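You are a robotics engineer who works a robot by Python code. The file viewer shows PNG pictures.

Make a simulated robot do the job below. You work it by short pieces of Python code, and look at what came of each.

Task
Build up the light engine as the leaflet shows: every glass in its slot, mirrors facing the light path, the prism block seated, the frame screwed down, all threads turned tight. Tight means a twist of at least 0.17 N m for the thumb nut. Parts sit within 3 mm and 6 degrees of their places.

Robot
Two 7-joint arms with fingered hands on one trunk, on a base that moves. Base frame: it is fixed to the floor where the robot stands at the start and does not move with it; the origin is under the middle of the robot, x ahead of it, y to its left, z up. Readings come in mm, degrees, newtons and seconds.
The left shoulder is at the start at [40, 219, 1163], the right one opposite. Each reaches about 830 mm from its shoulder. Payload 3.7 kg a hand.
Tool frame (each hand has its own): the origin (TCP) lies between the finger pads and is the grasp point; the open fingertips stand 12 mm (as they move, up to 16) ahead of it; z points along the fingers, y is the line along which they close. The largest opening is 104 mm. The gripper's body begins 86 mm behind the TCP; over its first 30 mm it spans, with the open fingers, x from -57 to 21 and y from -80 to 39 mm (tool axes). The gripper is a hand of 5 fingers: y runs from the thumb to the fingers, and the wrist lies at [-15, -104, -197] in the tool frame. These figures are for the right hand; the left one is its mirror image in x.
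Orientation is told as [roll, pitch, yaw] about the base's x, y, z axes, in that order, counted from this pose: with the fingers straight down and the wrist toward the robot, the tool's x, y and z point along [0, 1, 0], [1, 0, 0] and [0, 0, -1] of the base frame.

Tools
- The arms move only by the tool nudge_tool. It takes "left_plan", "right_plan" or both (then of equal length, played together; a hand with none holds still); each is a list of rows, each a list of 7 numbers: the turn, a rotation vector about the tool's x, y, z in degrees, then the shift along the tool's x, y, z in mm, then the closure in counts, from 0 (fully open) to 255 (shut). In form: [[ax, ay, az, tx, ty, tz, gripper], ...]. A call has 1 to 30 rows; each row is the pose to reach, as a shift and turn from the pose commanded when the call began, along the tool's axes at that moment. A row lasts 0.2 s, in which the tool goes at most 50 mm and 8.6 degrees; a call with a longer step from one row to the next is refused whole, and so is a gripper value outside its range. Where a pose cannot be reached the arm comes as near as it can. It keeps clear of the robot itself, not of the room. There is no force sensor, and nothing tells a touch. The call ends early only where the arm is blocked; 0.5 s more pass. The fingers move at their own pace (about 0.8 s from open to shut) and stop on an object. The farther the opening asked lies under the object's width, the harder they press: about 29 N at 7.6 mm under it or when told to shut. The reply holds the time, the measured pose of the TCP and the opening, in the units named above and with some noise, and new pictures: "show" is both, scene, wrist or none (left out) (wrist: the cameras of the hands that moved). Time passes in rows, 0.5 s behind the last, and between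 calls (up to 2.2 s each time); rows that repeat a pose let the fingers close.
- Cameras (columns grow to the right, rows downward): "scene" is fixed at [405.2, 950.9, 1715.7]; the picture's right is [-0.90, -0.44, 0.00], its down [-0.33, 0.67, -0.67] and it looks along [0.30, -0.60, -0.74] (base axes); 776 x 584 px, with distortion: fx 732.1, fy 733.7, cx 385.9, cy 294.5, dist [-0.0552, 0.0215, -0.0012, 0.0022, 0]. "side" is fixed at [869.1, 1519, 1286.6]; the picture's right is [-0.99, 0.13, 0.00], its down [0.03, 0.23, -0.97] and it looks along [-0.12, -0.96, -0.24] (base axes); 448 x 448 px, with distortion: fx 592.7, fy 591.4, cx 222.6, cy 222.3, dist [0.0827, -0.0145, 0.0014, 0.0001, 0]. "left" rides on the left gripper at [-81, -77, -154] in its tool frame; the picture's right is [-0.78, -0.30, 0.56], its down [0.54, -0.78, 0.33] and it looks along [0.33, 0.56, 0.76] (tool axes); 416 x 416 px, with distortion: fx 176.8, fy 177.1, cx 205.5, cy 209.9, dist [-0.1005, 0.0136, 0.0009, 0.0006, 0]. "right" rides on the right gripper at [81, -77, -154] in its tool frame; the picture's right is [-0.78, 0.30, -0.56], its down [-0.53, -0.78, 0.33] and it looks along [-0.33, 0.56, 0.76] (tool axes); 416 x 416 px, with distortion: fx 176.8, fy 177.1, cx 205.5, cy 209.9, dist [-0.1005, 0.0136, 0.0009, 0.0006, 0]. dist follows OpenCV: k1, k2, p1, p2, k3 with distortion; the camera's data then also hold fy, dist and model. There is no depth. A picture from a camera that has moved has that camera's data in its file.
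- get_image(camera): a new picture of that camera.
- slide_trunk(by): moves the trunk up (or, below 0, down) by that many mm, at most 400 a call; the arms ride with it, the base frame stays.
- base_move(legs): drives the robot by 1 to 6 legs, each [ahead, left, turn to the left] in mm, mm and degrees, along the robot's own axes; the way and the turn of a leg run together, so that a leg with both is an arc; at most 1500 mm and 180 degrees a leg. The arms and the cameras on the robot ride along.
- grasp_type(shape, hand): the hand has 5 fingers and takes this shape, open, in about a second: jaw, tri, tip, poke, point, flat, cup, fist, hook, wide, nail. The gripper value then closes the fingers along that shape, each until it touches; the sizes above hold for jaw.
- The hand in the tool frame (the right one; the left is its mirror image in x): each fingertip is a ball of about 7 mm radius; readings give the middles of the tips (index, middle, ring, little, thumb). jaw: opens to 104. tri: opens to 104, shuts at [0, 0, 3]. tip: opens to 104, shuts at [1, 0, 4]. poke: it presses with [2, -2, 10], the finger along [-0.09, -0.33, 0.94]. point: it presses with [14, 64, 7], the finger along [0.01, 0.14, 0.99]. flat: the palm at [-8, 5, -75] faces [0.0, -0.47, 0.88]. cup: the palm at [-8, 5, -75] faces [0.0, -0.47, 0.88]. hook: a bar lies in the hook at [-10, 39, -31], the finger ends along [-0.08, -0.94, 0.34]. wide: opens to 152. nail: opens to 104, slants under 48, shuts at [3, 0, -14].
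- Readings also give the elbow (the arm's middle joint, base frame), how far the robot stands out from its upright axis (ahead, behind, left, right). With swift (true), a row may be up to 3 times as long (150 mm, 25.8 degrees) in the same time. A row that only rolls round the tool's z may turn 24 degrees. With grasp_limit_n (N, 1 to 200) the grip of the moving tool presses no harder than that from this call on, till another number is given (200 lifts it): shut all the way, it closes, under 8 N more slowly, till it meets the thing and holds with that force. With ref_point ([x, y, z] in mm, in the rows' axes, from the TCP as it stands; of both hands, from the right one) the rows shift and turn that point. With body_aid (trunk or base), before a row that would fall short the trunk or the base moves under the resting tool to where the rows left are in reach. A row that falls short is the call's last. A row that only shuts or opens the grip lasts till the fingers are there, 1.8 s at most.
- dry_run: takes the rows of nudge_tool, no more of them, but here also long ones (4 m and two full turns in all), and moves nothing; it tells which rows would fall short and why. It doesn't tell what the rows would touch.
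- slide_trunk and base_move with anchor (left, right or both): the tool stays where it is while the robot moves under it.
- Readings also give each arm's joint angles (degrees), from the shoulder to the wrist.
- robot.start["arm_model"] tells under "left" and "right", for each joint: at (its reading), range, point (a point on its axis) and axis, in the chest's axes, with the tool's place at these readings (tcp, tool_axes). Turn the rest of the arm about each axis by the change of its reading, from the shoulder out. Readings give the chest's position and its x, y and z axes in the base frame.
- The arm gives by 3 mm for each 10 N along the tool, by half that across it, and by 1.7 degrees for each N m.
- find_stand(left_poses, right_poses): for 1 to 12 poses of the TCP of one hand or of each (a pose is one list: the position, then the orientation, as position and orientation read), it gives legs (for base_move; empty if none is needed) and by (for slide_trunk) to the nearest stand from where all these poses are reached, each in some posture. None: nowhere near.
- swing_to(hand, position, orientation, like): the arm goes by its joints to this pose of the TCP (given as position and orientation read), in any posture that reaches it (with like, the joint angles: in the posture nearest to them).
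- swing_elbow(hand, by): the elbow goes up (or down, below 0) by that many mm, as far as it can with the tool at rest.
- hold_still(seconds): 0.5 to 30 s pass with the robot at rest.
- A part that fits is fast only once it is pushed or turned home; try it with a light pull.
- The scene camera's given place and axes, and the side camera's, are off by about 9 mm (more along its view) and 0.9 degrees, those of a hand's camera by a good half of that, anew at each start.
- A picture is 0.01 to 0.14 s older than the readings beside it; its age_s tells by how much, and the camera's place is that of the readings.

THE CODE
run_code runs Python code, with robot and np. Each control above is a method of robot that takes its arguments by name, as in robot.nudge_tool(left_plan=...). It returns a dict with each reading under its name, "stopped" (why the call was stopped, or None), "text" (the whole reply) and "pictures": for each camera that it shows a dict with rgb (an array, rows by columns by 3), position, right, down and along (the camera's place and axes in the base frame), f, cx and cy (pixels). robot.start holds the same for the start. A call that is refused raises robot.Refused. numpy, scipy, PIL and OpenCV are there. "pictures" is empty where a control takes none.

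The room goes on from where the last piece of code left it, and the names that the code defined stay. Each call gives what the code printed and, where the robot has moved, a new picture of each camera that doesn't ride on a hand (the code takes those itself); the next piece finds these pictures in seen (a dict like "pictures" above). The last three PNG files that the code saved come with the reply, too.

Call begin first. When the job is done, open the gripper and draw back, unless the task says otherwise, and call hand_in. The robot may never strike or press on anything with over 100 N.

Request:
begin()

```text
The code runs in /workdir/runs/start0.
time: 0.0
left_position: [429.7, 435.2, 1136.0]
left_orientation: [-0.1, 0.1, 0.1]
left_opening: 103.6
left_shape: jaw
left_fingertips: [[-6.0, 58.2, 2.7], [10.4, 58.9, 4.2], [27.6, 59.8, 0.7], [42.7, 56.5, -19.5], [0.2, -59.1, 2.2]]
left_joint angles: [0.0, 102.4, 22.8, 105.3, 95.8, -73.2, 20.7]
left_elbow: [62.4, 528.1, 1236.5]
right_position: [422.6, 52.0, 1112.5]
right_orientation: [-0.1, 0.1, 0.0]
right_opening: 103.4
right_shape: jaw
right_fingertips: [[5.6, 58.6, 2.9], [-10.0, 58.5, 4.3], [-28.5, 59.3, 0.0], [-43.1, 57.2, -18.7], [-0.1, -58.7, 1.2]]
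right_joint angles: [112.9, 10.4, -84.5, 104.7, -102.8, 96.1, -87.0]
right_elbow: [330.6, -255.6, 1288.5]
trunk travel left (down, up): [-400.0, 71.0]
robot x, y, heading: [-2.9, 3.4, 0.1]
stands out: [506.0, 344.0, 598.0, 308.0]
chest position: [1.7, 2.0, 1162.2]
chest axes: [[1.0, 0.0, -0.0015], [0.0, 1.0, -0.0022], [0.0015, 0.0022, 1.0]]
at 0 s; pictures: scene, side
```

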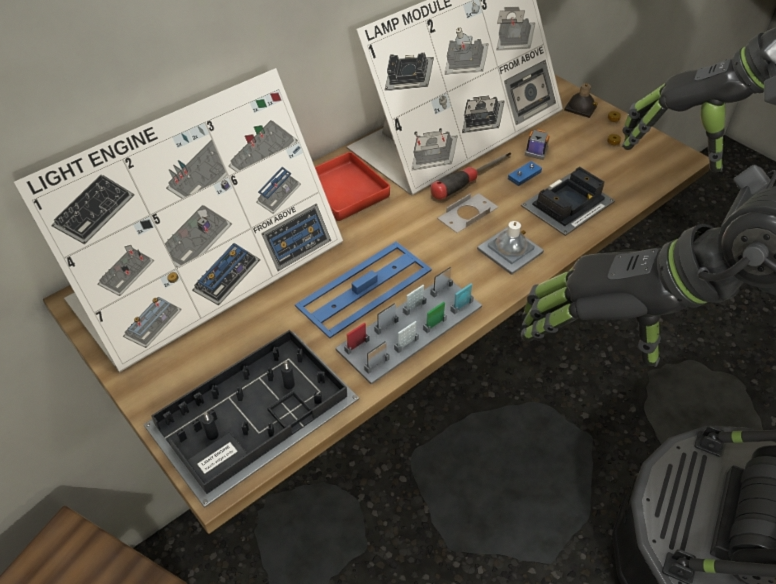

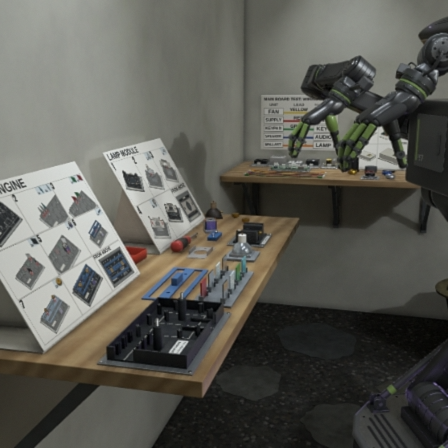

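```python
import os
from PIL import Image
print(robot.start.keys())
print(robot.start['arm_model'])
for k,v in robot.start['pictures'].items():
    print(k, {a:(b if a!='rgb' else b.shape) for a,b in v.items()})
r=robot.get_image(camera='left'); r2=robot.get_image(camera='right')
print(r['text'])
L=r['pictures']['left'];R=r2['pictures']['right']
print({a:(b if a!='rgb' else b.shape) for a,b in L.items()})
Image.fromarray(np.hstack([L['rgb'],R['rgb']])).resize((1664,832),Image.LANCZOS).save('a.png')
S=robot.start['pictures']['scene']['rgb']
Image.fromarray(S[60:380,0:360]).resize((1440,1280),Image.LANCZOS).save('b.png')
Image.fromarray(S[220:520,130:500]).resize((1480,1200),Image.LANCZOS).save('c.png')
```

```text
dict_keys(['stopped', 'text', 'time', 'left_position', 'left_orientation', 'left_opening', 'left_shape', 'left_fingertips', 'left_joint angles', 'left_elbow', 'right_position', 'right_orientation', 'right_opening', 'right_shape', 'right_fingertips', 'right_joint angles', 'right_elbow', 'trunk travel left (down, up)', 'robot x, y, heading', 'stands out', 'chest position', 'chest axes', 'pictures', 'arm_model'])
{'left': {'at': [-0.02, 102.35, 22.84, 105.26, 95.79, -73.2, 20.69], 'range': [[-66.0, 170.0], [-23.0, 147.0], [-147.0, 147.0], [2.0, 144.0], [-164.0, 164.0], [-115.0, 115.0], [-172.0, 172.0]], 'point': [[38.3, 148.1, 1.0], [38.3, 216.6, 1.1], [38.3, 309.5, 21.7], [56.6, 524.7, 77.2], [144.7, 511.4, 112.4], [321.7, 444.1, 174.1], [354.9, 444.3, 130.3]], 'axis': [[0.0, -1.0, -0.0022], [1.0, 0.0, 0.0012], [0.0003, -0.9764, -0.216], [0.3893, 0.1991, -0.8994], [-0.8887, 0.3379, -0.3098], [-0.2803, -0.9353, -0.2161], [-0.6042, -0.0031, 0.7968]], 'slides': [False, False, False, False, False, False, False], 'tcp': [426.7, 429.8, -22.8], 'tool_axes': [[-0.0012, 1.0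, 0.0029], [1.0, 0.0012, 0.003], [0.003, 0.0029, -1.0]]}, 'right': {'at': [112.87, 10.43, -84.55, 104.75, -102.81, 96.13, -87.0], 'range': [[-66.0, 170.0], [-23.0, 147.0], [-147.0, 147.0], [2.0, 144.0], [-164.0, 164.0], [-115.0, 115.0], [-172.0, 172.0]], 'point': [[38.3, -153.1, 0.3], [38.3, -221.6, 0.2], [124.5, -239.0, 36.6], [328.1, -259.8, 124.9], [336.4, -165.3, 138.5], [315.3, 32.4, 149.9], [348.5, 32.5, 106.0]], 'axis': [[0.0, -1.0, -0.0022], [0.39, 0.002, -0.9208], [0.9056, -0.1819, 0.3832], [-0.4041, -0.0954, 0.9097], [-0.1059, 0.9927, 0.0571], [-0.7964, -0.0502, -0.6027], [0.6034, 0.0026, -0.7974]], 'slides': [False, False, False, False, False, False, False], 'tcp': [420.1, 48.0, -47.1], 'tool_axes': [[0.0001, 1.0, 0.0033], [1.0, -0.0001, 0.002], [0.002, 0.0033, -1.0]]}}
scene {'position': array([ 405.2,  950.9, 1715.7]), 'right': array([-0.8976, -0.4409,  0.    ]), 'down': array([-0.3273,  0.6663, -0.67  ]), 'along': array([ 0.2954, -0.6014, -0.7423]), 'f': 732.1, 'cx': 385.9, 'cy': 294.5, 'fy': 733.7, 'dist': array([-0.0552,  0.0215, -0.0012,  0.0022,  0.    ]), 'model': 'radial', 'age_s': 0.041, 'rgb': (584, 776, 3)}
right {'position': array([ 347.5,  132.6, 1267.6]), 'right': array([ 0.2968, -0.7764,  0.556 ]), 'down': array([-0.7772, -0.5347, -0.3318]), 'along': array([ 0.5548, -0.3337, -0.7621]), 'f': 176.8, 'cx': 205.5, 'cy': 209.9, 'fy': 177.1, 'dist': array([-0.1005,  0.0136,  0.0009,  0.0006,  0.    ]), 'model': 'radial', 'age_s': 0.026, 'rgb': (416, 416, 3)}
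left {'position': array([ 351. ,  353.4, 1290.6]), 'right': array([-0.2953, -0.7781, -0.5544]), 'down': array([-0.7777,  0.5329, -0.3335]), 'along': array([ 0.5549,  0.3326, -0.7625]), 'f': 176.8, 'cx': 205.5, 'cy': 209.9, 'fy': 177.1, 'dist': array([-0.1005,  0.0136,  0.0009,  0.0006,  0.    ]), 'model': 'radial', 'age_s': 0.042, 'rgb': (416, 416, 3)}
side {'position': array([ 869.1, 1519. , 1286.6]), 'right': array([-0.9921,  0.1257,  0.    ]), 'down': array([ 0.0297,  0.2341, -0.9718]), 'along': array([-0.1221, -0.9641, -0.2359]), 'f': 592.7, 'cx': 222.6, 'cy': 222.3, 'fy': 591.4, 'dist': array([ 0.0827, -0.0145,  0.0014,  0.0001,  0.    ]), 'model': 'radial', 'age_s': 0.045, 'rgb': (448, 448, 3)}
taken
{'position': array([ 351. ,  353.4, 1290.6]), 'right': array([-0.2953, -0.7781, -0.5544]), 'down': array([-0.7777,  0.5329, -0.3335]), 'along': array([ 0.5549,  0.3326, -0.7625]), 'f': 176.8, 'cx': 205.5, 'cy': 209.9, 'fy': 177.1, 'dist': array([-0.1005,  0.0136,  0.0009,  0.0006,  0.    ]), 'model': 'radial', 'age_s': 0.042, 'rgb': (416, 416, 3)}
at 0 s; pictures: a.png, b.png, c.png
```

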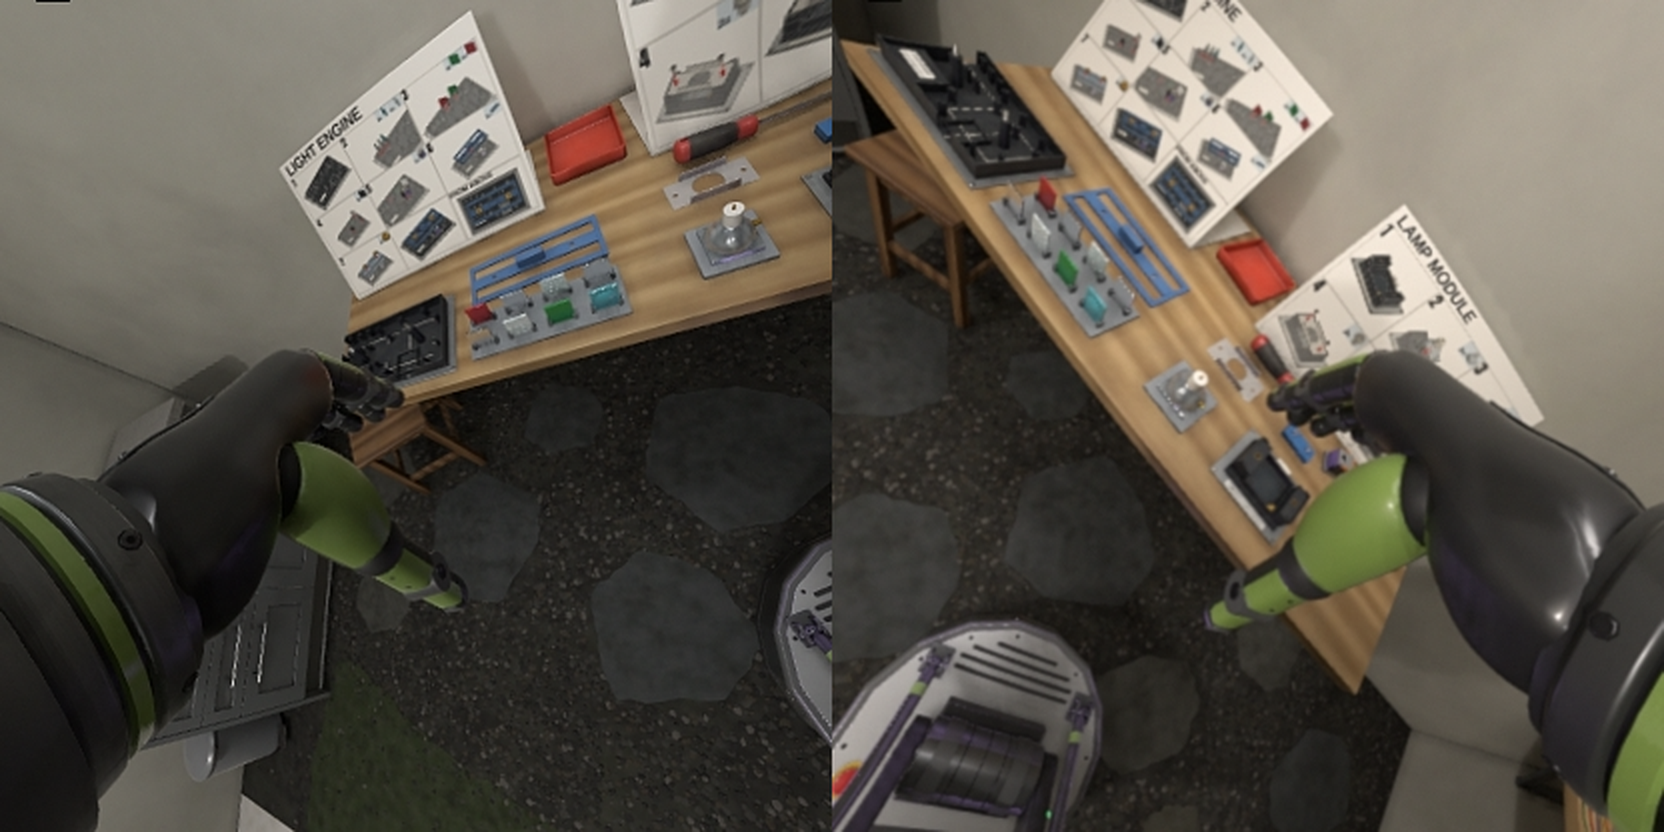

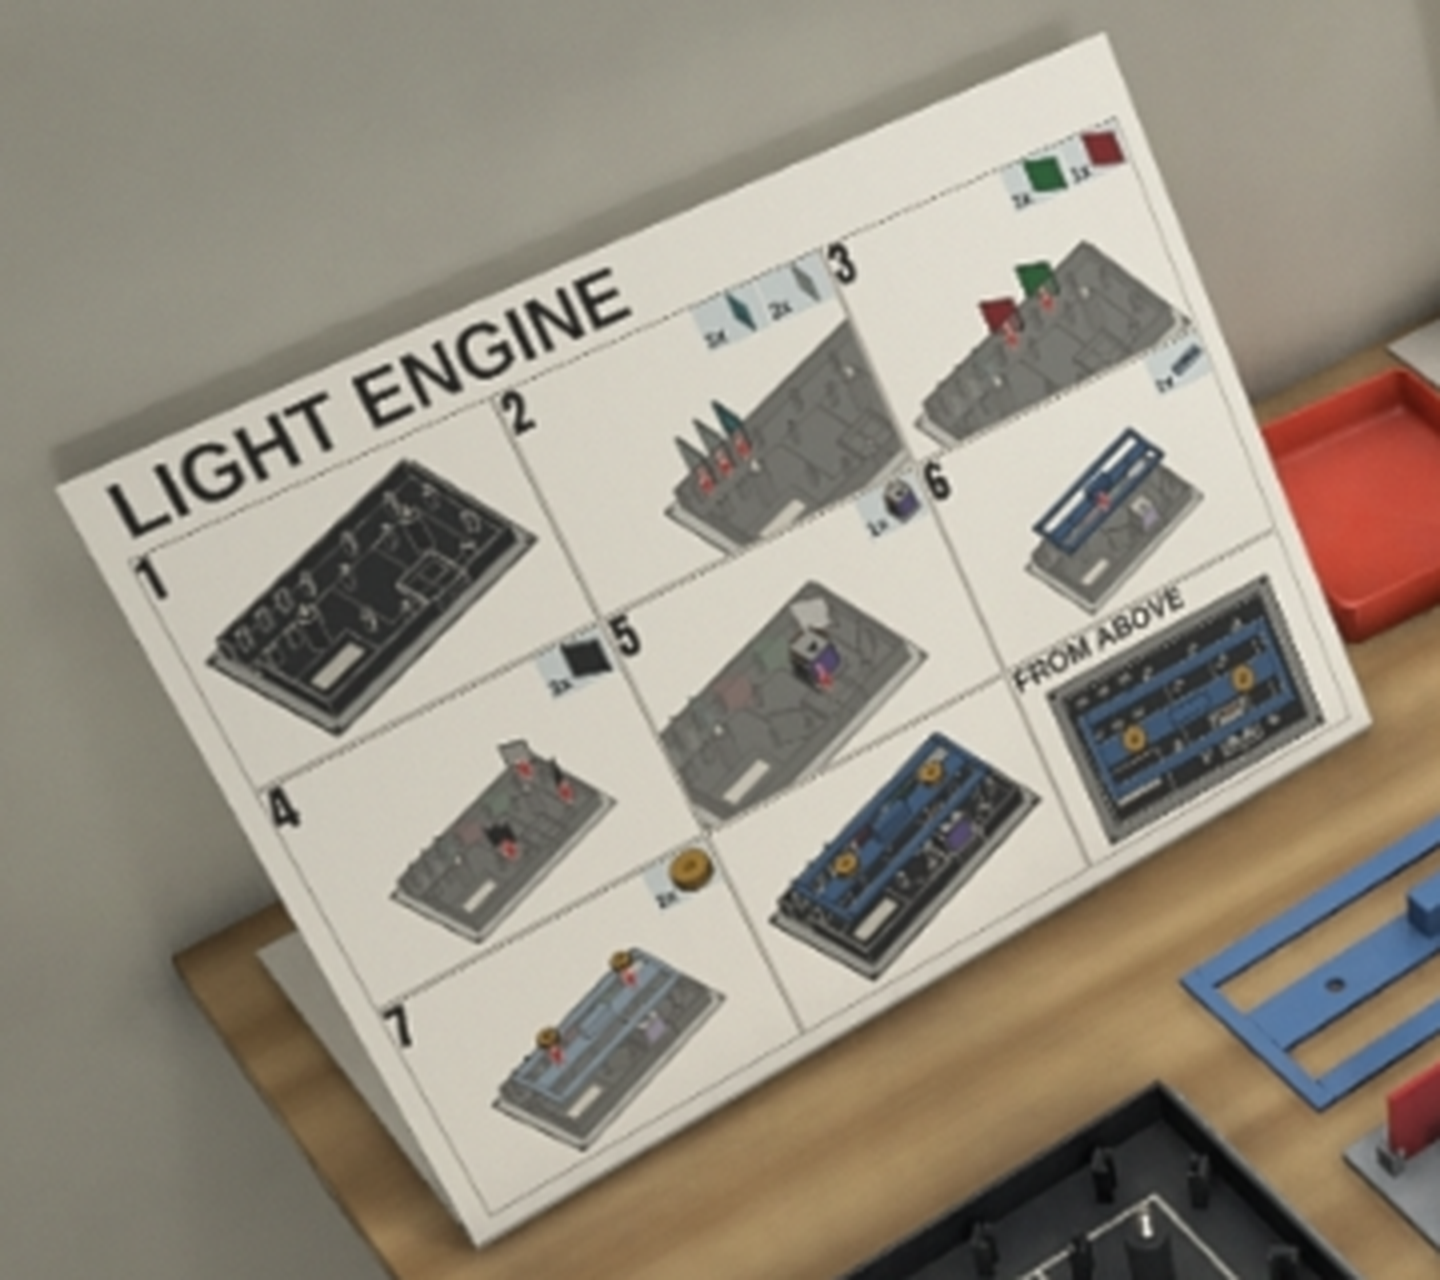

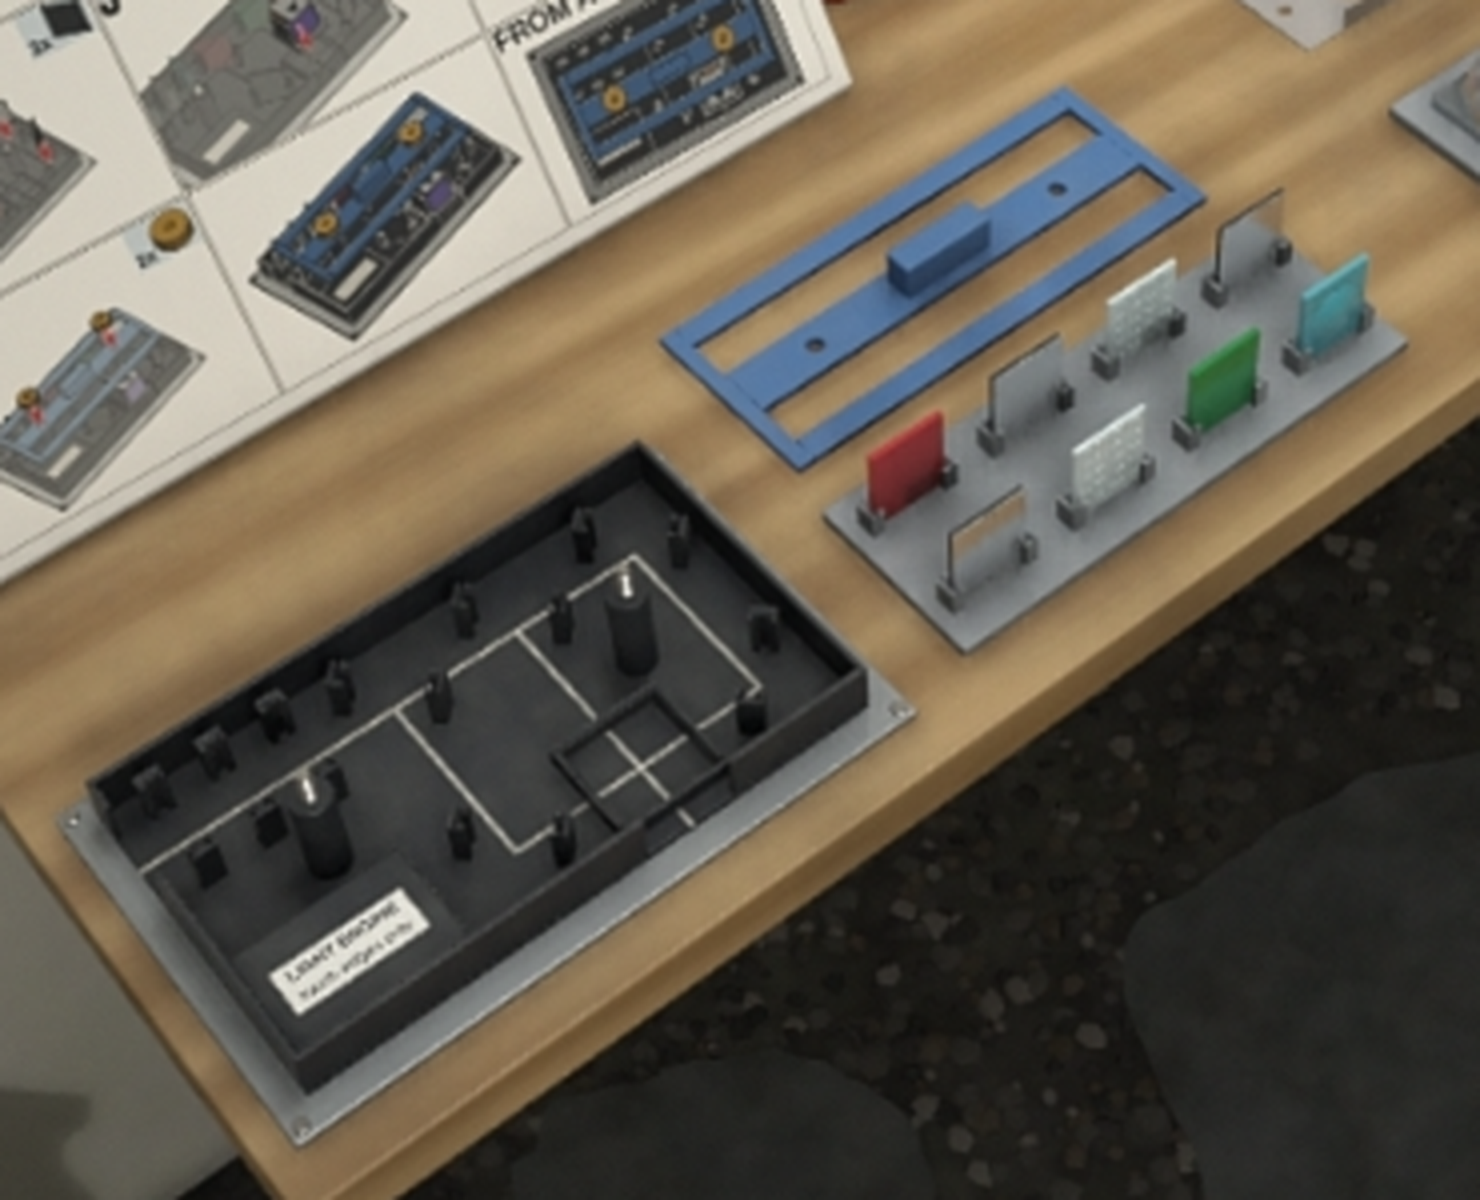

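```python
import cv2, pickle
from scipy.spatial.transform import Rotation as Rot
from scipy.optimize import least_squares
from PIL import ImageDraw
np.set_printoptions(precision=2,suppress=True,linewidth=160)
def K(c): return np.array([[c['f'],0,c['cx']],[0,c['fy'],c['cy']],[0,0,1.]])
def Rc(c):
    M=np.array([c['right'],c['down'],c['along']]); u,s,vt=np.linalg.svd(M); return u@vt
def proj(c,P):
    P=np.atleast_2d(np.array(P,float)); X=(P-c['position'])@Rc(c).T
    x=X[:,0]/X[:,2]; y=X[:,1]/X[:,2]; k1,k2,p1,p2,k3=c['dist']; r2=x*x+y*y
    d=1+k1*r2+k2*r2*r2
    xd=x*d+2*p1*x*y+p2*(r2+2*x*x); yd=y*d+p1*(r2+2*y*y)+2*p2*x*y
    return np.stack([c['f']*xd+c['cx'],c['fy']*yd+c['cy']],1)
def ray(c,uv):
    p=cv2.undistortPointsIter(np.array(uv,float).reshape(-1,1,2),K(c),np.array(c['dist']),None,None,(3,100,1e-9)).reshape(-1,2)
    d=np.c_[p,np.ones(len(p))]@Rc(c); return d/np.linalg.norm(d,axis=1)[:,None]
def onz(c,uv,z):
    d=ray(c,uv); t=(z-c['position'][2])/d[:,2]; return c['position']+d*t[:,None]
def tri(obs):
    A=np.zeros((3,3));b=np.zeros(3)
    for c,uv in obs:
        d=ray(c,uv)[0]; M=np.eye(3)-np.outer(d,d); A+=M;b+=M@c['position']
    P=np.linalg.solve(A,b)
    return P,[ (proj(c,P)[0]-uv).round(1).tolist() for c,uv in obs]
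S0=robot.start['pictures']['scene']; D0=robot.start['pictures']['side']; L0=L;R0=R
def c2s(u,v): return (130+(u+.5)/4-.5,220+(v+.5)/4-.5)
print(tri([(S0,c2s(965,652)),(L0,(474/2,361/2)),(R0,((991-832)/2,203/2))]))
print(tri([(S0,c2s(1407,343)),(L0,(632/2,311/2)),(R0,((1093-832)/2,336/2))]))
print(tri([(S0,(207,531)),(D0,(203,385))]))
print(tri([(S0,c2s(300,1145)),(D0,(190,374))]))
print(tri([(S0,(277,69)),(L0,(471/2,11/2)),(R0,((1333-832)/2,114/2))]))
print(tri([(S0,(343,240)),(L0,(544/2,210/2)),(R0,((1192-832)/2,247/2))]))
print(tri([(S0,(119,371)),(L0,(359/2,298/2)),(R0,((1051-832)/2,70/2)),(D0,(44,351))]))
print(tri([(S0,(15,181)),(L0,(279/2,168/2))]))
Image.fromarray(S0['rgb'][60:290,400:720]).resize((1600,1150),Image.LANCZOS).save('a.png')
Image.fromarray(D0['rgb'][190:420,60:320]).resize((1560,1380),Image.LANCZOS).save('b.png')
```

```text
(array([700.4 , 408.41, 848.92]), [[-2.8, -3.1], [0.1, -1.1], [-3.2, 1.5]])
(array([614.85, 198.1 , 849.79]), [[-4.6, -4.6], [1.4, -0.5], [-3.8, 1.6]])
(array([790.56, 693.88, 826.06]), [[-2.2, -3.2], [2.8, 1.7]])
(array([809.41, 669.29, 833.15]), [[-1.8, -2.5], [2.2, 1.4]])
(array([1003.63,  118.89, 1117.93]), [[-1.4, -2.1], [1.2, -4.2], [-3.9, 0.8]])
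(array([874.92, 171.03, 857.04]), [[-2.8, -3.2], [1.4, -2.6], [-3.9, 1.0]])
(array([1046.4 ,  560.97,  845.68]), [[-6.3, 0.3], [-0.3, -0.9], [-1.3, 3.5], [2.1, -4.1]])
(array([1166.02,  503.07, 1111.74]), [[0.3, 3.9], [-0.3, -1.4]])
at 0 s; pictures: a.png, b.png
```

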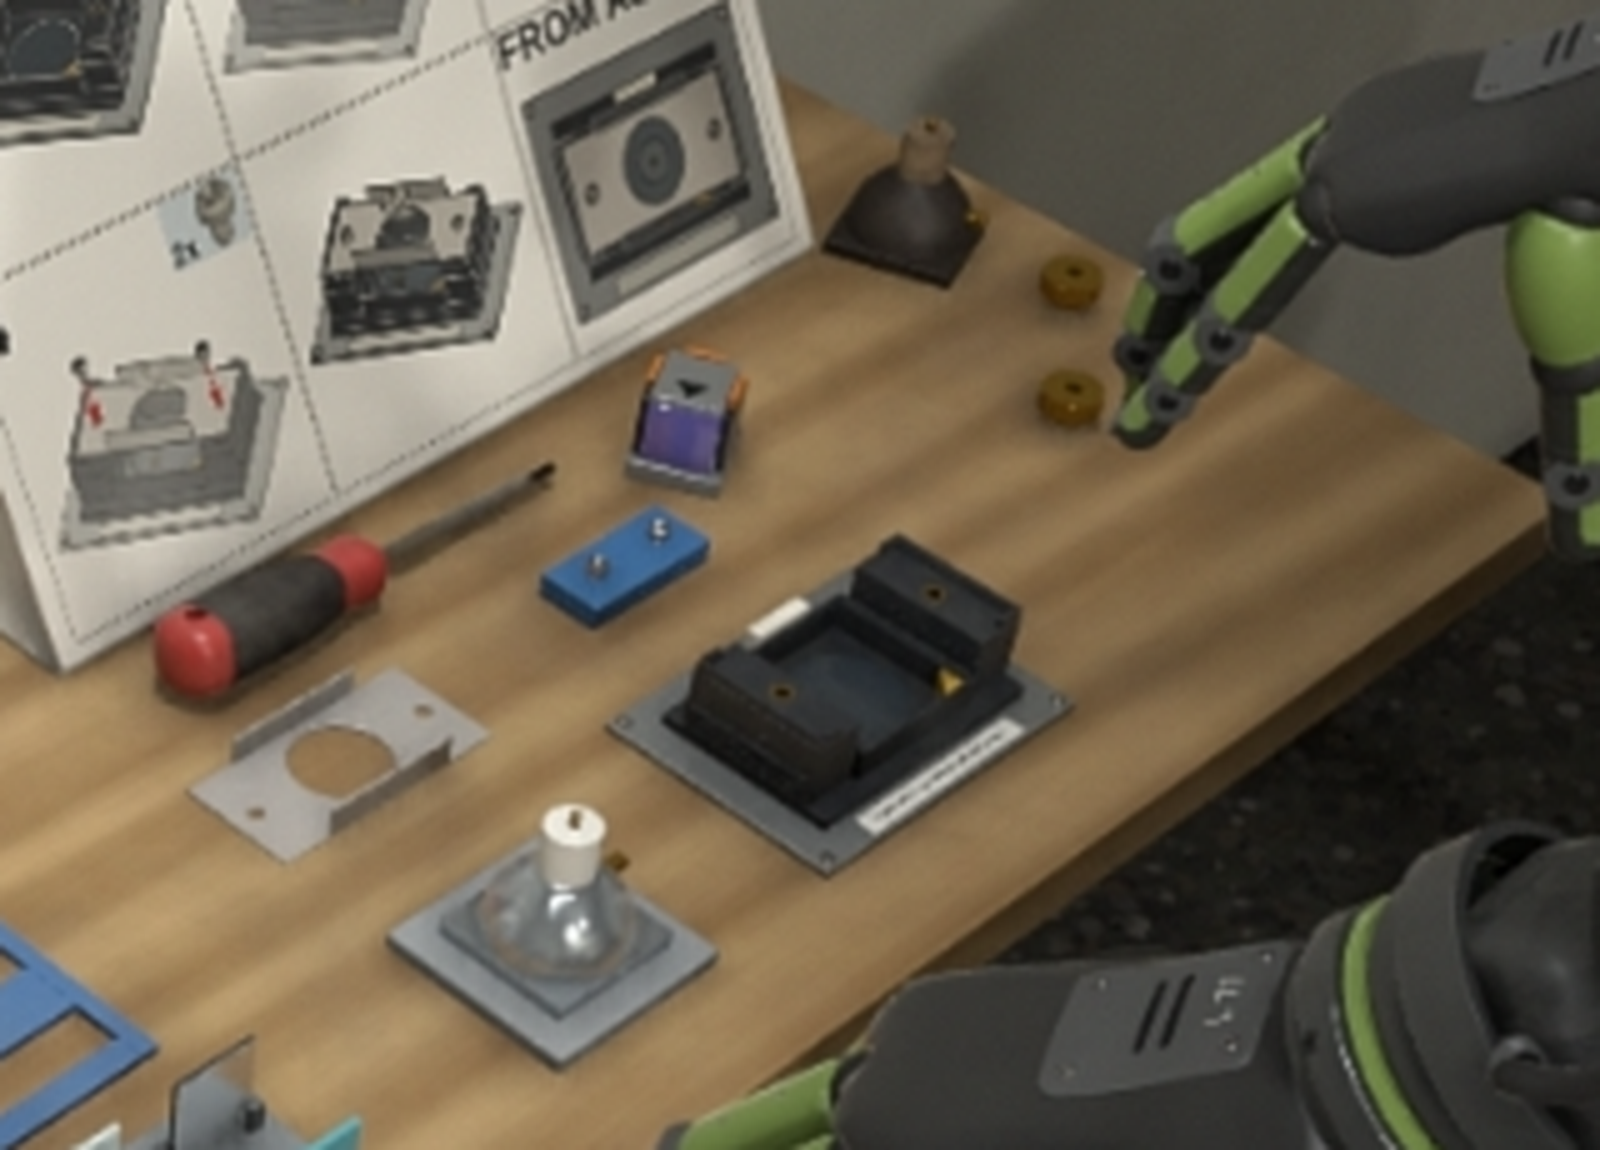

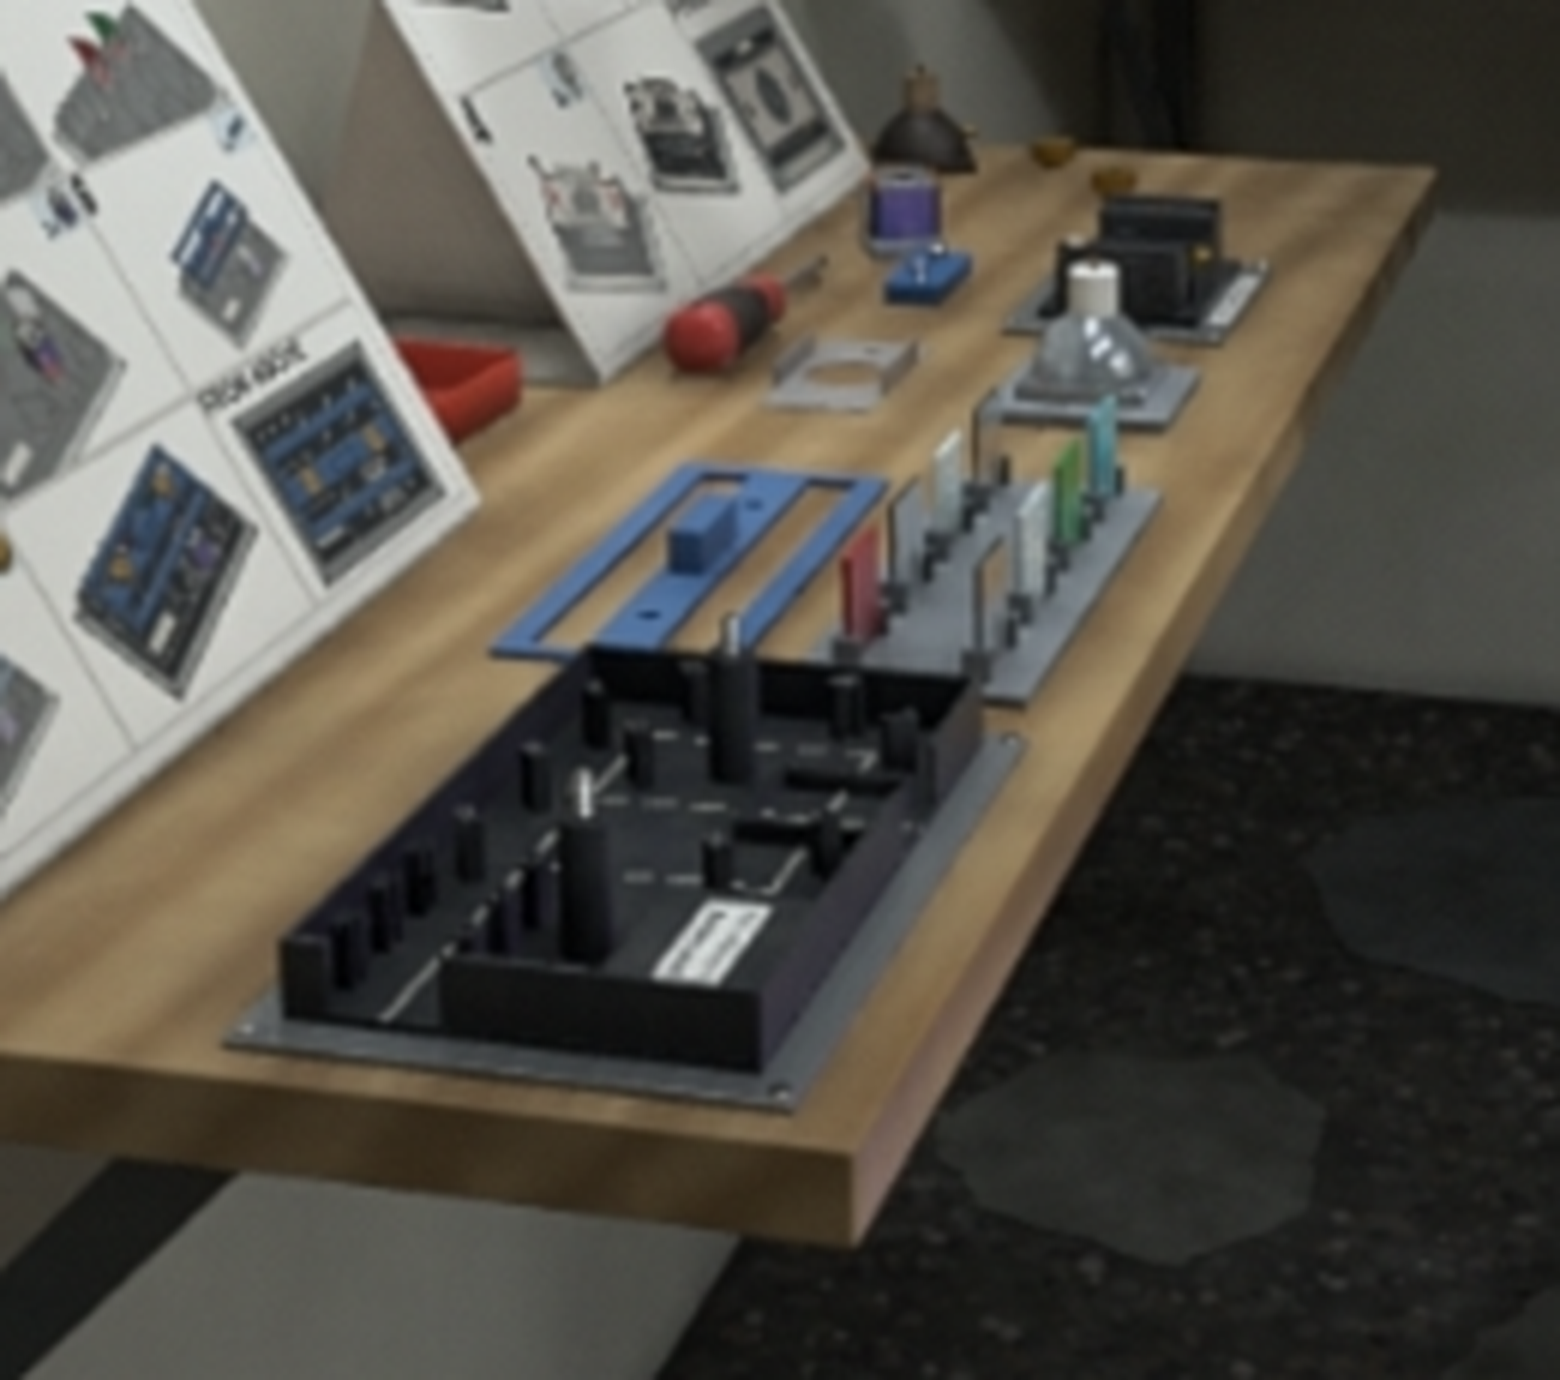

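```python
TH=np.radians(-22.0)
EV=np.array([np.cos(TH),np.sin(TH),0]); EU=np.array([-np.sin(TH),np.cos(TH),0]); EZ=np.array([0,0,1.])
RT=np.array([EV,EU,EZ]).T   # table frame (v,u,z) -> base
def W(v,u,z): return RT@np.array([v,u,z],float)
def T(P): return np.array(P,float)@RT
def ortho(c,v0,v1,u0,u1,z,s=2,grid=50,interp=cv2.INTER_CUBIC):
    vs=np.arange(v1,v0,-1/s); us=np.arange(u1,u0,-1/s)
    U,V=np.meshgrid(us,vs); P=np.stack([V,U,np.full_like(U,z)],-1).reshape(-1,3)@RT.T
    p=proj(c,P).reshape(*U.shape,2).astype(np.float32)
    X=(P-c['position'])@Rc(c).T
    bad=((X[:,2]<=1)|(np.hypot(X[:,0],X[:,1])>2.2*X[:,2])).reshape(U.shape); p[bad]=-10
    im=Image.fromarray(cv2.remap(c['rgb'],p[...,0],p[...,1],interp))
    if grid:
        d=ImageDraw.Draw(im,'RGBA')
        for u in np.arange(np.ceil(u0/grid)*grid,u1,grid):
            x=(u1-u)*s; d.line([(x,0),(x,im.size[1])],fill=(0,255,255,50)); d.text((x+2,2),'%d'%u,fill=(255,255,0))
        for v in np.arange(np.ceil(v0/grid)*grid,v1,grid):
            y=(v1-v)*s; d.line([(0,y),(im.size[0],y)],fill=(0,255,255,50)); d.text((2,y+2),'%d'%v,fill=(255,255,0))
    return im
ortho(S0,400,900,-200,1000,840,1.5).save('a.png')
print(T(onz(S0,[(67,508),(186,583),(0,570)],450)))
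print(T(onz(S0,[(615,560),(640,470),(700,428)],250)))
for i in range(4):
    r=robot.hold_still(seconds=0.5); print(r['left_position'],r['left_orientation'],r['right_position'],r['right_orientation'],r['robot x, y, heading'])
print(r['text'])
```

```text
[[ 868.67 1074.13  450.  ]
 [ 600.52  980.03  450.  ]
 [ 838.04 1218.94  450.  ]]
[[ 146.88  290.04  250.  ]
 [ 234.23   80.44  250.  ]
 [ 203.62 -114.96  250.  ]]
[429.7, 435.1, 1135.9] [-0.1, 0.2, 0.1] [422.7, 51.6, 1112.5] [-0.1, 0.1, 0.0] [-2.9, 3.4, 0.1]
[429.9, 435.4, 1136.2] [-0.1, 0.2, 0.1] [422.8, 52.1, 1112.3] [-0.1, 0.1, 0.0] [-2.9, 3.4, 0.1]
[429.9, 435.5, 1136.2] [-0.1, 0.2, 0.1] [422.8, 52.1, 1112.3] [-0.1, 0.1, 0.0] [-2.9, 3.4, 0.1]
[429.9, 435.4, 1136.2] [-0.1, 0.2, 0.1] [422.8, 52.1, 1112.4] [-0.1, 0.1, 0.0] [-2.9, 3.4, 0.1]
time: 2.0
left_position: [429.9, 435.4, 1136.2]
left_orientation: [-0.1, 0.2, 0.1]
left_opening: 103.6
left_shape: jaw
left_fingertips: [[-6.0, 58.2, 2.7], [10.4, 58.9, 4.2], [27.6, 59.8, 0.7], [42.7, 56.5, -19.5], [0.2, -59.1, 2.2]]
left_joint angles: [-0.1, 102.5, 22.9, 105.1, 96.0, -73.2, 20.6]
left_elbow: [56.9, 527.8, 1239.7]
right_position: [422.8, 52.1, 1112.4]
right_orientation: [-0.1, 0.1, 0.0]
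right_opening: 103.4
right_shape: jaw
right_fingertips: [[5.6, 58.6, 2.9], [-10.0, 58.5, 4.3], [-28.5, 59.3, 0.0], [-43.1, 57.2, -18.7], [-0.1, -58.7, 1.2]]
right_joint angles: [112.9, 10.4, -84.6, 104.6, -102.8, 96.1, -87.1]
right_elbow: [329.7, -258.8, 1289.3]
trunk travel left (down, up): [-400.0, 71.0]
robot x, y, heading: [-2.9, 3.4, 0.1]
stands out: [506.0, 344.0, 598.0, 308.0]
chest position: [1.7, 2.0, 1162.2]
chest axes: [[1.0, 0.0, -0.0015], [0.0, 1.0, -0.0022], [0.0015, 0.0022, 1.0]]
at 2 s; pictures: scene, side, a.png
```

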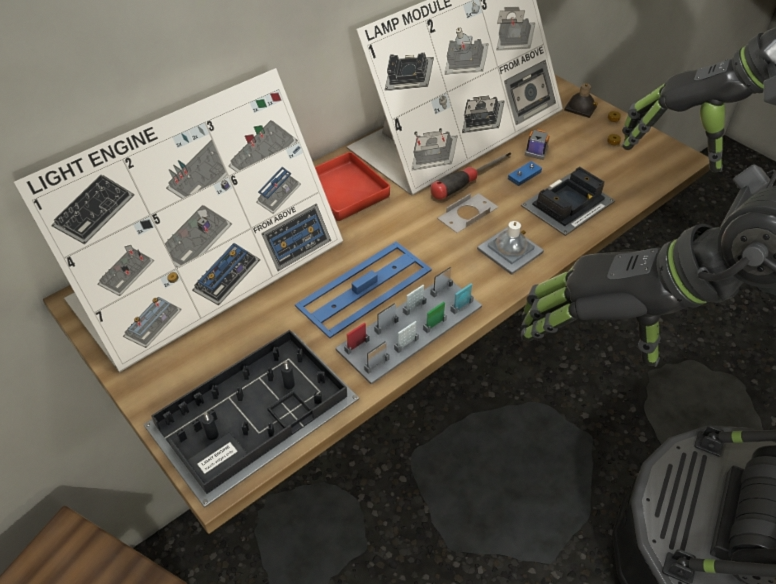

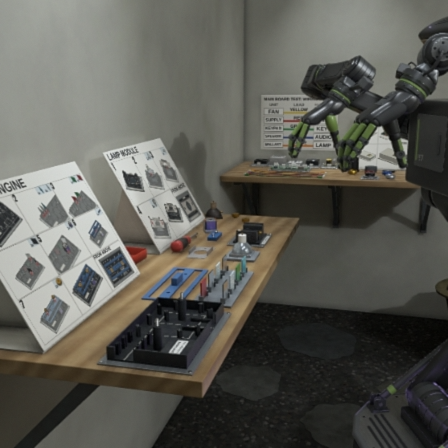

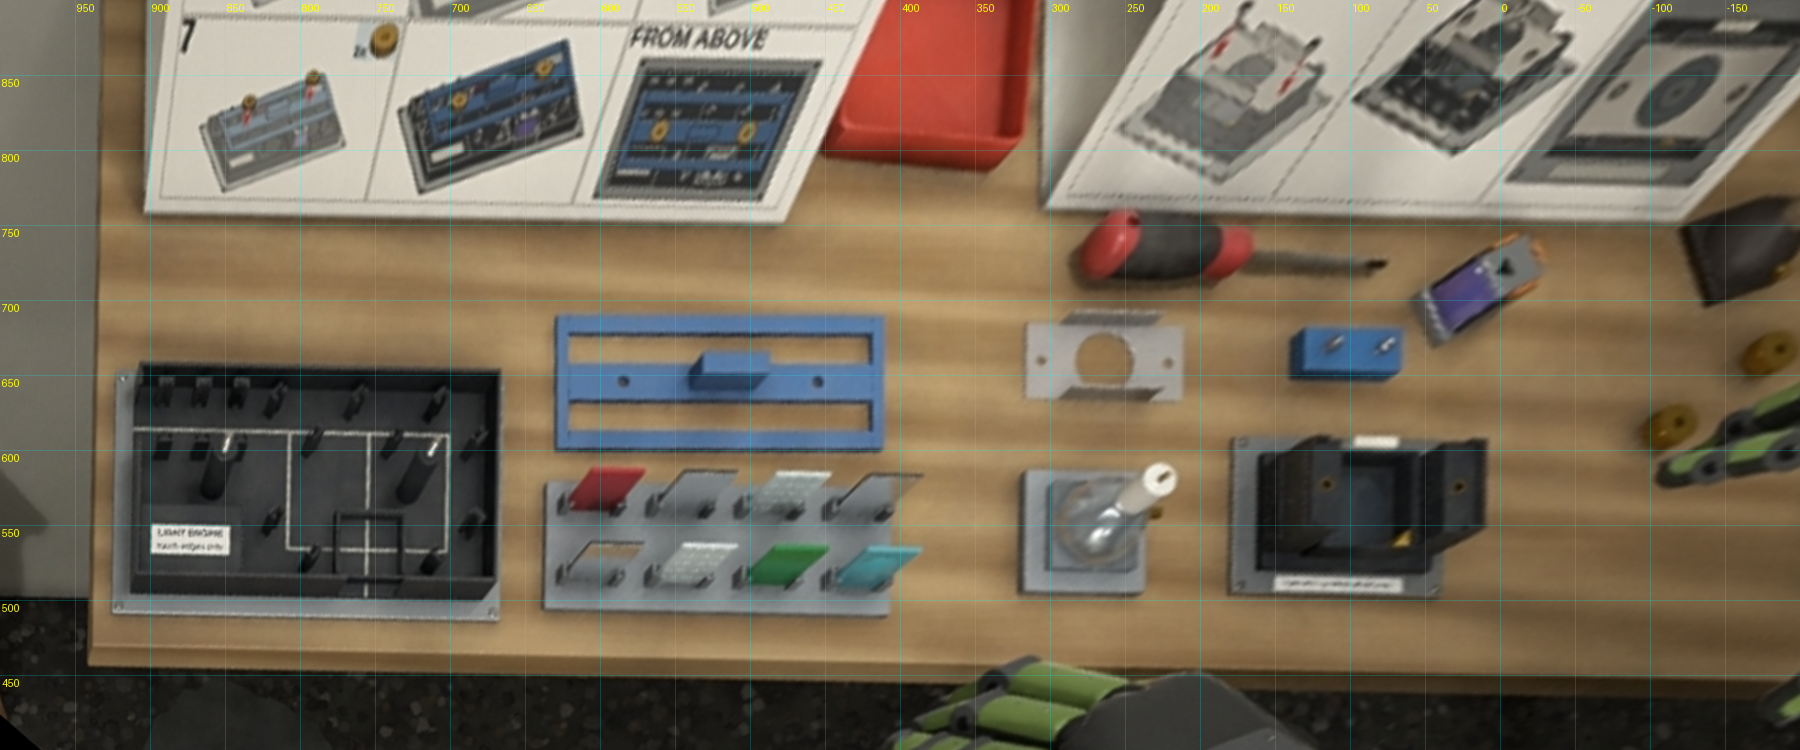

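```python
print('cabinet',T(onz(L0,[(165,347),(166,275),(120,400)],0)))
print('stool',T(onz(L0,[(244,232),(215,246)],0)),T(onz(R0,[((962-832)/2,325/2),((888-832)/2,277/2)],0)))
HR={'left':None,'right':None}
R00=np.array([[0,1,0],[1,0,0],[0,0,-1.]]).T
def ori2R(o): return Rot.from_euler('xyz',o,degrees=True).as_matrix()@R00
def R2ori(R): return Rot.from_matrix(R@R00.T).as_euler('xyz',degrees=True)
ST={'r':r}
def upd(r):
    if 'left_position' in r: ST['r']=r
    if r.get('stopped'): print('STOPPED:',r['stopped'])
    return r
def meas(h,r=None):
    r=r or ST['r']; return np.array(r[h+'_position'],float),ori2R(r[h+'_orientation'])
def drive(v,u,hd=-21.5):
    x,y,a=ST['r']['robot x, y, heading']; P=W(v,u,0)
    d=Rot.from_euler('z',-hd,degrees=True).apply([P[0]-x,P[1]-y,0])
    legs=[]
    if abs(hd-a)>1: legs.append([0,0,hd-a])
    else: d=Rot.from_euler('z',-a,degrees=True).apply([P[0]-x,P[1]-y,0])
    legs.append([float(d[0]),float(d[1]),0])
    r=upd(robot.base_move(legs=legs)); x,y,a=r['robot x, y, heading']; print('robot at',T([x,y,0]),a)
    return r
r=drive(50,560)
print(r['text'])
```

```text
cabinet [[-346.17 1730.08    0.  ]
 [ 263.06 1784.61    0.  ]
 [-948.28 2303.22    0.  ]]
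stool [[ 580.96  960.33    0.  ]
 [ 496.66 1228.3     0.  ]] [[ 609.2   973.56    0.  ]
 [ 506.77 1229.39    0.  ]]
robot at [ 49.87 558.34   0.  ] -21.0
time: 7.3
left_position: [814.7, 755.1, 1135.0]
left_orientation: [-0.2, 0.0, -20.6]
left_opening: 103.6
left_shape: jaw
left_fingertips: [[-6.0, 58.2, 2.7], [10.4, 58.9, 4.2], [27.6, 59.8, 0.7], [42.7, 56.5, -19.5], [0.2, -59.1, 2.2]]
left_joint angles: [-0.1, 102.4, 22.8, 105.0, 95.9, -73.2, 20.6]
left_elbow: [498.7, 969.7, 1240.3]
right_position: [673.0, 401.4, 1112.9]
right_orientation: [-0.2, 0.1, -20.7]
right_opening: 103.4
right_shape: jaw
right_fingertips: [[5.6, 58.6, 2.9], [-10.0, 58.5, 4.3], [-28.5, 59.3, 0.0], [-43.1, 57.2, -18.7], [-0.1, -58.7, 1.2]]
right_joint angles: [112.9, 10.3, -84.6, 104.6, -102.8, 96.2, -87.1]
right_elbow: [476.3, 144.1, 1286.8]
trunk travel left (down, up): [-400.0, 71.0]
robot x, y, heading: [255.4, 499.0, -21.0]
stands out: [506.0, 344.0, 598.0, 307.0]
chest position: [261.3, 502.6, 1162.3]
chest axes: [[0.9351, -0.3543, -0.0015], [0.3543, 0.9351, -0.0028], [0.0024, 0.0021, 1.0]]
at 7 s; pictures: scene, side
```

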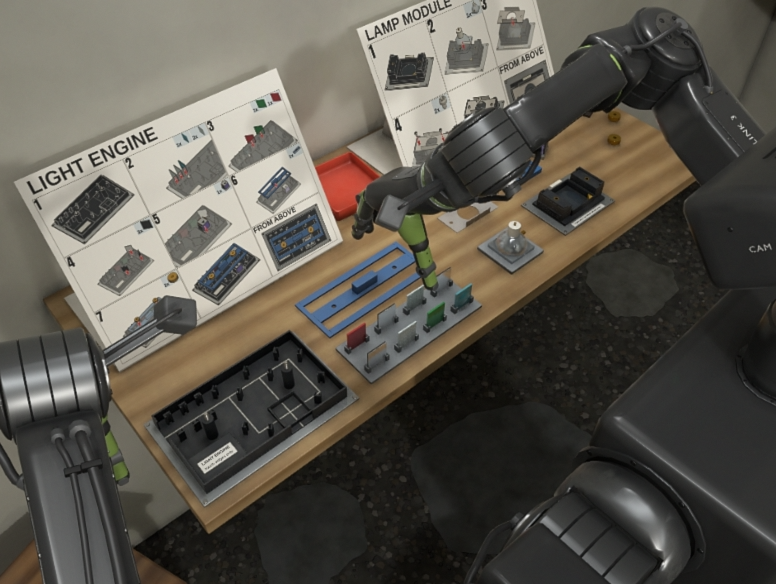

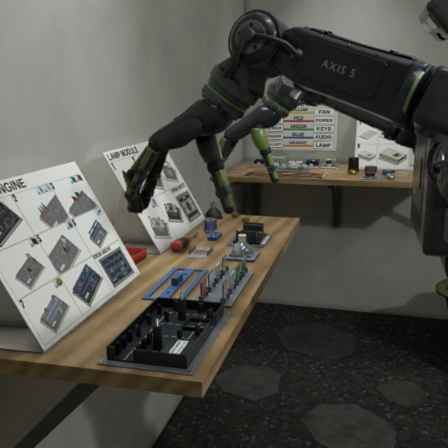

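```python
def ORI(yaw=0,pitch=0,roll=0):
    return RT@Rot.from_euler('xyz',[roll,pitch,yaw],degrees=True).as_matrix()@R00
GR={'left':0,'right':0}
def mkrows(p0,R0,way,g0,step=30,astep=7.5):
    rows=[];pa,Ra,ga=p0,R0,g0
    for (p,R,g) in way:
        g=ga if g is None else g
        rv=Rot.from_matrix(Ra.T@R).as_rotvec()
        n=max(1,int(np.ceil(max(np.linalg.norm(p-pa)/step,np.degrees(np.linalg.norm(rv))/astep)-1e-6)))
        for i in range(1,n+1):
            t=i/n; pi=pa+(p-pa)*t; Ri=Ra@Rot.from_rotvec(rv*t).as_matrix()
            rows.append((pi,Ri,ga+(g-ga)*t))
        pa,Ra,ga=p,R,g
    return rows
def relrows(p0,R0,rows):
    return [[*map(float,np.degrees(Rot.from_matrix(R0.T@R).as_rotvec())),*map(float,R0.T@(p-p0)),float(g)] for p,R,g in rows]
CMD={h:meas(h) for h in('left','right')}
def sync(h): CMD[h]=meas(h)
def path(h,way,step=30,astep=7.5,hold=0,show='none',**kw):
    p0,R0=CMD[h]
    way=[(np.array(w[0],float),w[1],w[2] if len(w)>2 else None) for w in way]
    rows=mkrows(p0,R0,way,GR[h],step,astep); rows+= [rows[-1]]*hold
    while rows:
        ch,rows=rows[:30],rows[30:]
        p0,R0=CMD[h]
        a={h+'_plan':relrows(p0,R0,ch)}
        if show!='none' and not rows: a['show']=show
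        r=upd(robot.nudge_tool(**a,**kw))
        CMD[h]=(ch[-1][0],ch[-1][1]); GR[h]=ch[-1][2]
        if r.get('stopped'):
            sync(h); break
    return r
def err(h):
    p,R=meas(h); pc,Rcm=CMD[h]
    return T(p-pc), np.degrees(Rot.from_matrix(R@Rcm.T).as_rotvec())@RT
def goto(h,p,R=None,g=None,**kw):
    if R is None: R=CMD[h][1]
    return path(h,[(p,R,g)],**kw)
def where(h):
    p,R=meas(h); r=ST['r']
    print(h,'T',T(p),'ori',Rot.from_matrix(RT.T@R@R00.T).as_euler('xyz',degrees=True),'open',r[h+'_opening'],'err',*err(h),'q',r[h+'_joint angles'],'elb',T(r[h+'_elbow']).round(0))
def dry(h,way):
    p0,R0=CMD[h]
    rows=mkrows(p0,R0,[(np.array(w[0],float),w[1],None) for w in way],GR[h],400,45)
    r=robot.dry_run(**{h+'_plan':relrows(p0,R0,rows)}); return r['text']
PICS=[]
def snap(cam,n=1):
    cs=[robot.get_image(camera=cam)['pictures'][cam] for i in range(n)]
    c=dict(cs[-1]); c['rgb']=np.mean([x['rgb'] for x in cs],0).round().astype(np.uint8); c['cam']=cam
    if cam in('left','right'): c['tcp']=meas(cam); c['tips']=ST['r'][cam+'_fingertips']; c['q']=ST['r'][cam+'_joint angles']
    c['id']=len(PICS); PICS.append(c); return c
def big(c,s=3,box=None,gam=1.0):
    a=c['rgb'] if box is None else c['rgb'][box[1]:box[3],box[0]:box[2]]
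    if gam!=1: a=(255*(a/255.)**gam).astype(np.uint8)
    return Image.fromarray(a).resize((int(a.shape[1]*s),int(a.shape[0]*s)),Image.BICUBIC)
def hcat(ims):
    o=Image.new('RGB',(sum(i.size[0] for i in ims),max(i.size[1] for i in ims)));x=0
    for i in ims: o.paste(i,(x,0)); x+=i.size[0]
    return o
def vcat(ims):
    o=Image.new('RGB',(max(i.size[0] for i in ims),sum(i.size[1] for i in ims)));y=0
    for i in ims: o.paste(i,(0,y)); y+=i.size[1]
    return o
where('right');where('left')
print(dry('right',[(W(560,450,960),ORI(0))]))
r=goto('right',W(560,450,960),ORI(0)); where('right')
c=snap('right',1); c2=snap('right',1); print(np.abs(c['rgb'].astype(int)-c2['rgb']).mean())
big(c).save('a.png')
```

```text
right T [ 473.63  624.28 1112.9 ] ori [-0.2  0.1  1.3] open 103.4 err [0. 0. 0.] [0. 0. 0.] q [112.9, 10.3, -84.6, 104.6, -102.8, 96.2, -87.1] elb [ 388.  312. 1287.]
left T [ 472.51 1005.31 1135.  ] ori [-0.2  0.   1.4] open 103.6 err [0. 0. 0.] [0. 0. 0.] q [-0.1, 102.4, 22.8, 105.0, 95.9, -73.2, 20.6] elb [  99. 1086. 1240.]
every row is in reach
right fingertips at the last pose, as now bent (base frame): [[742.0, 189.0, 958.0], [737.0, 173.0, 957.0], [730.0, 157.0, 961.0], [723.0, 144.0, 980.0], [631.0, 227.0, 959.0]]
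right T [558.4  447.57 961.6 ] ori [-0.   0.1  0. ] open 103.4 err [-1.6  -2.43  1.6 ] [-0.   0.1  0. ] q [96.2, 40.4, -98.2, 113.7, -123.9, 75.8, -99.4] elb [ 353.  157. 1189.]
15.153414694280078
at 10 s; pictures: scene, side, a.png
```

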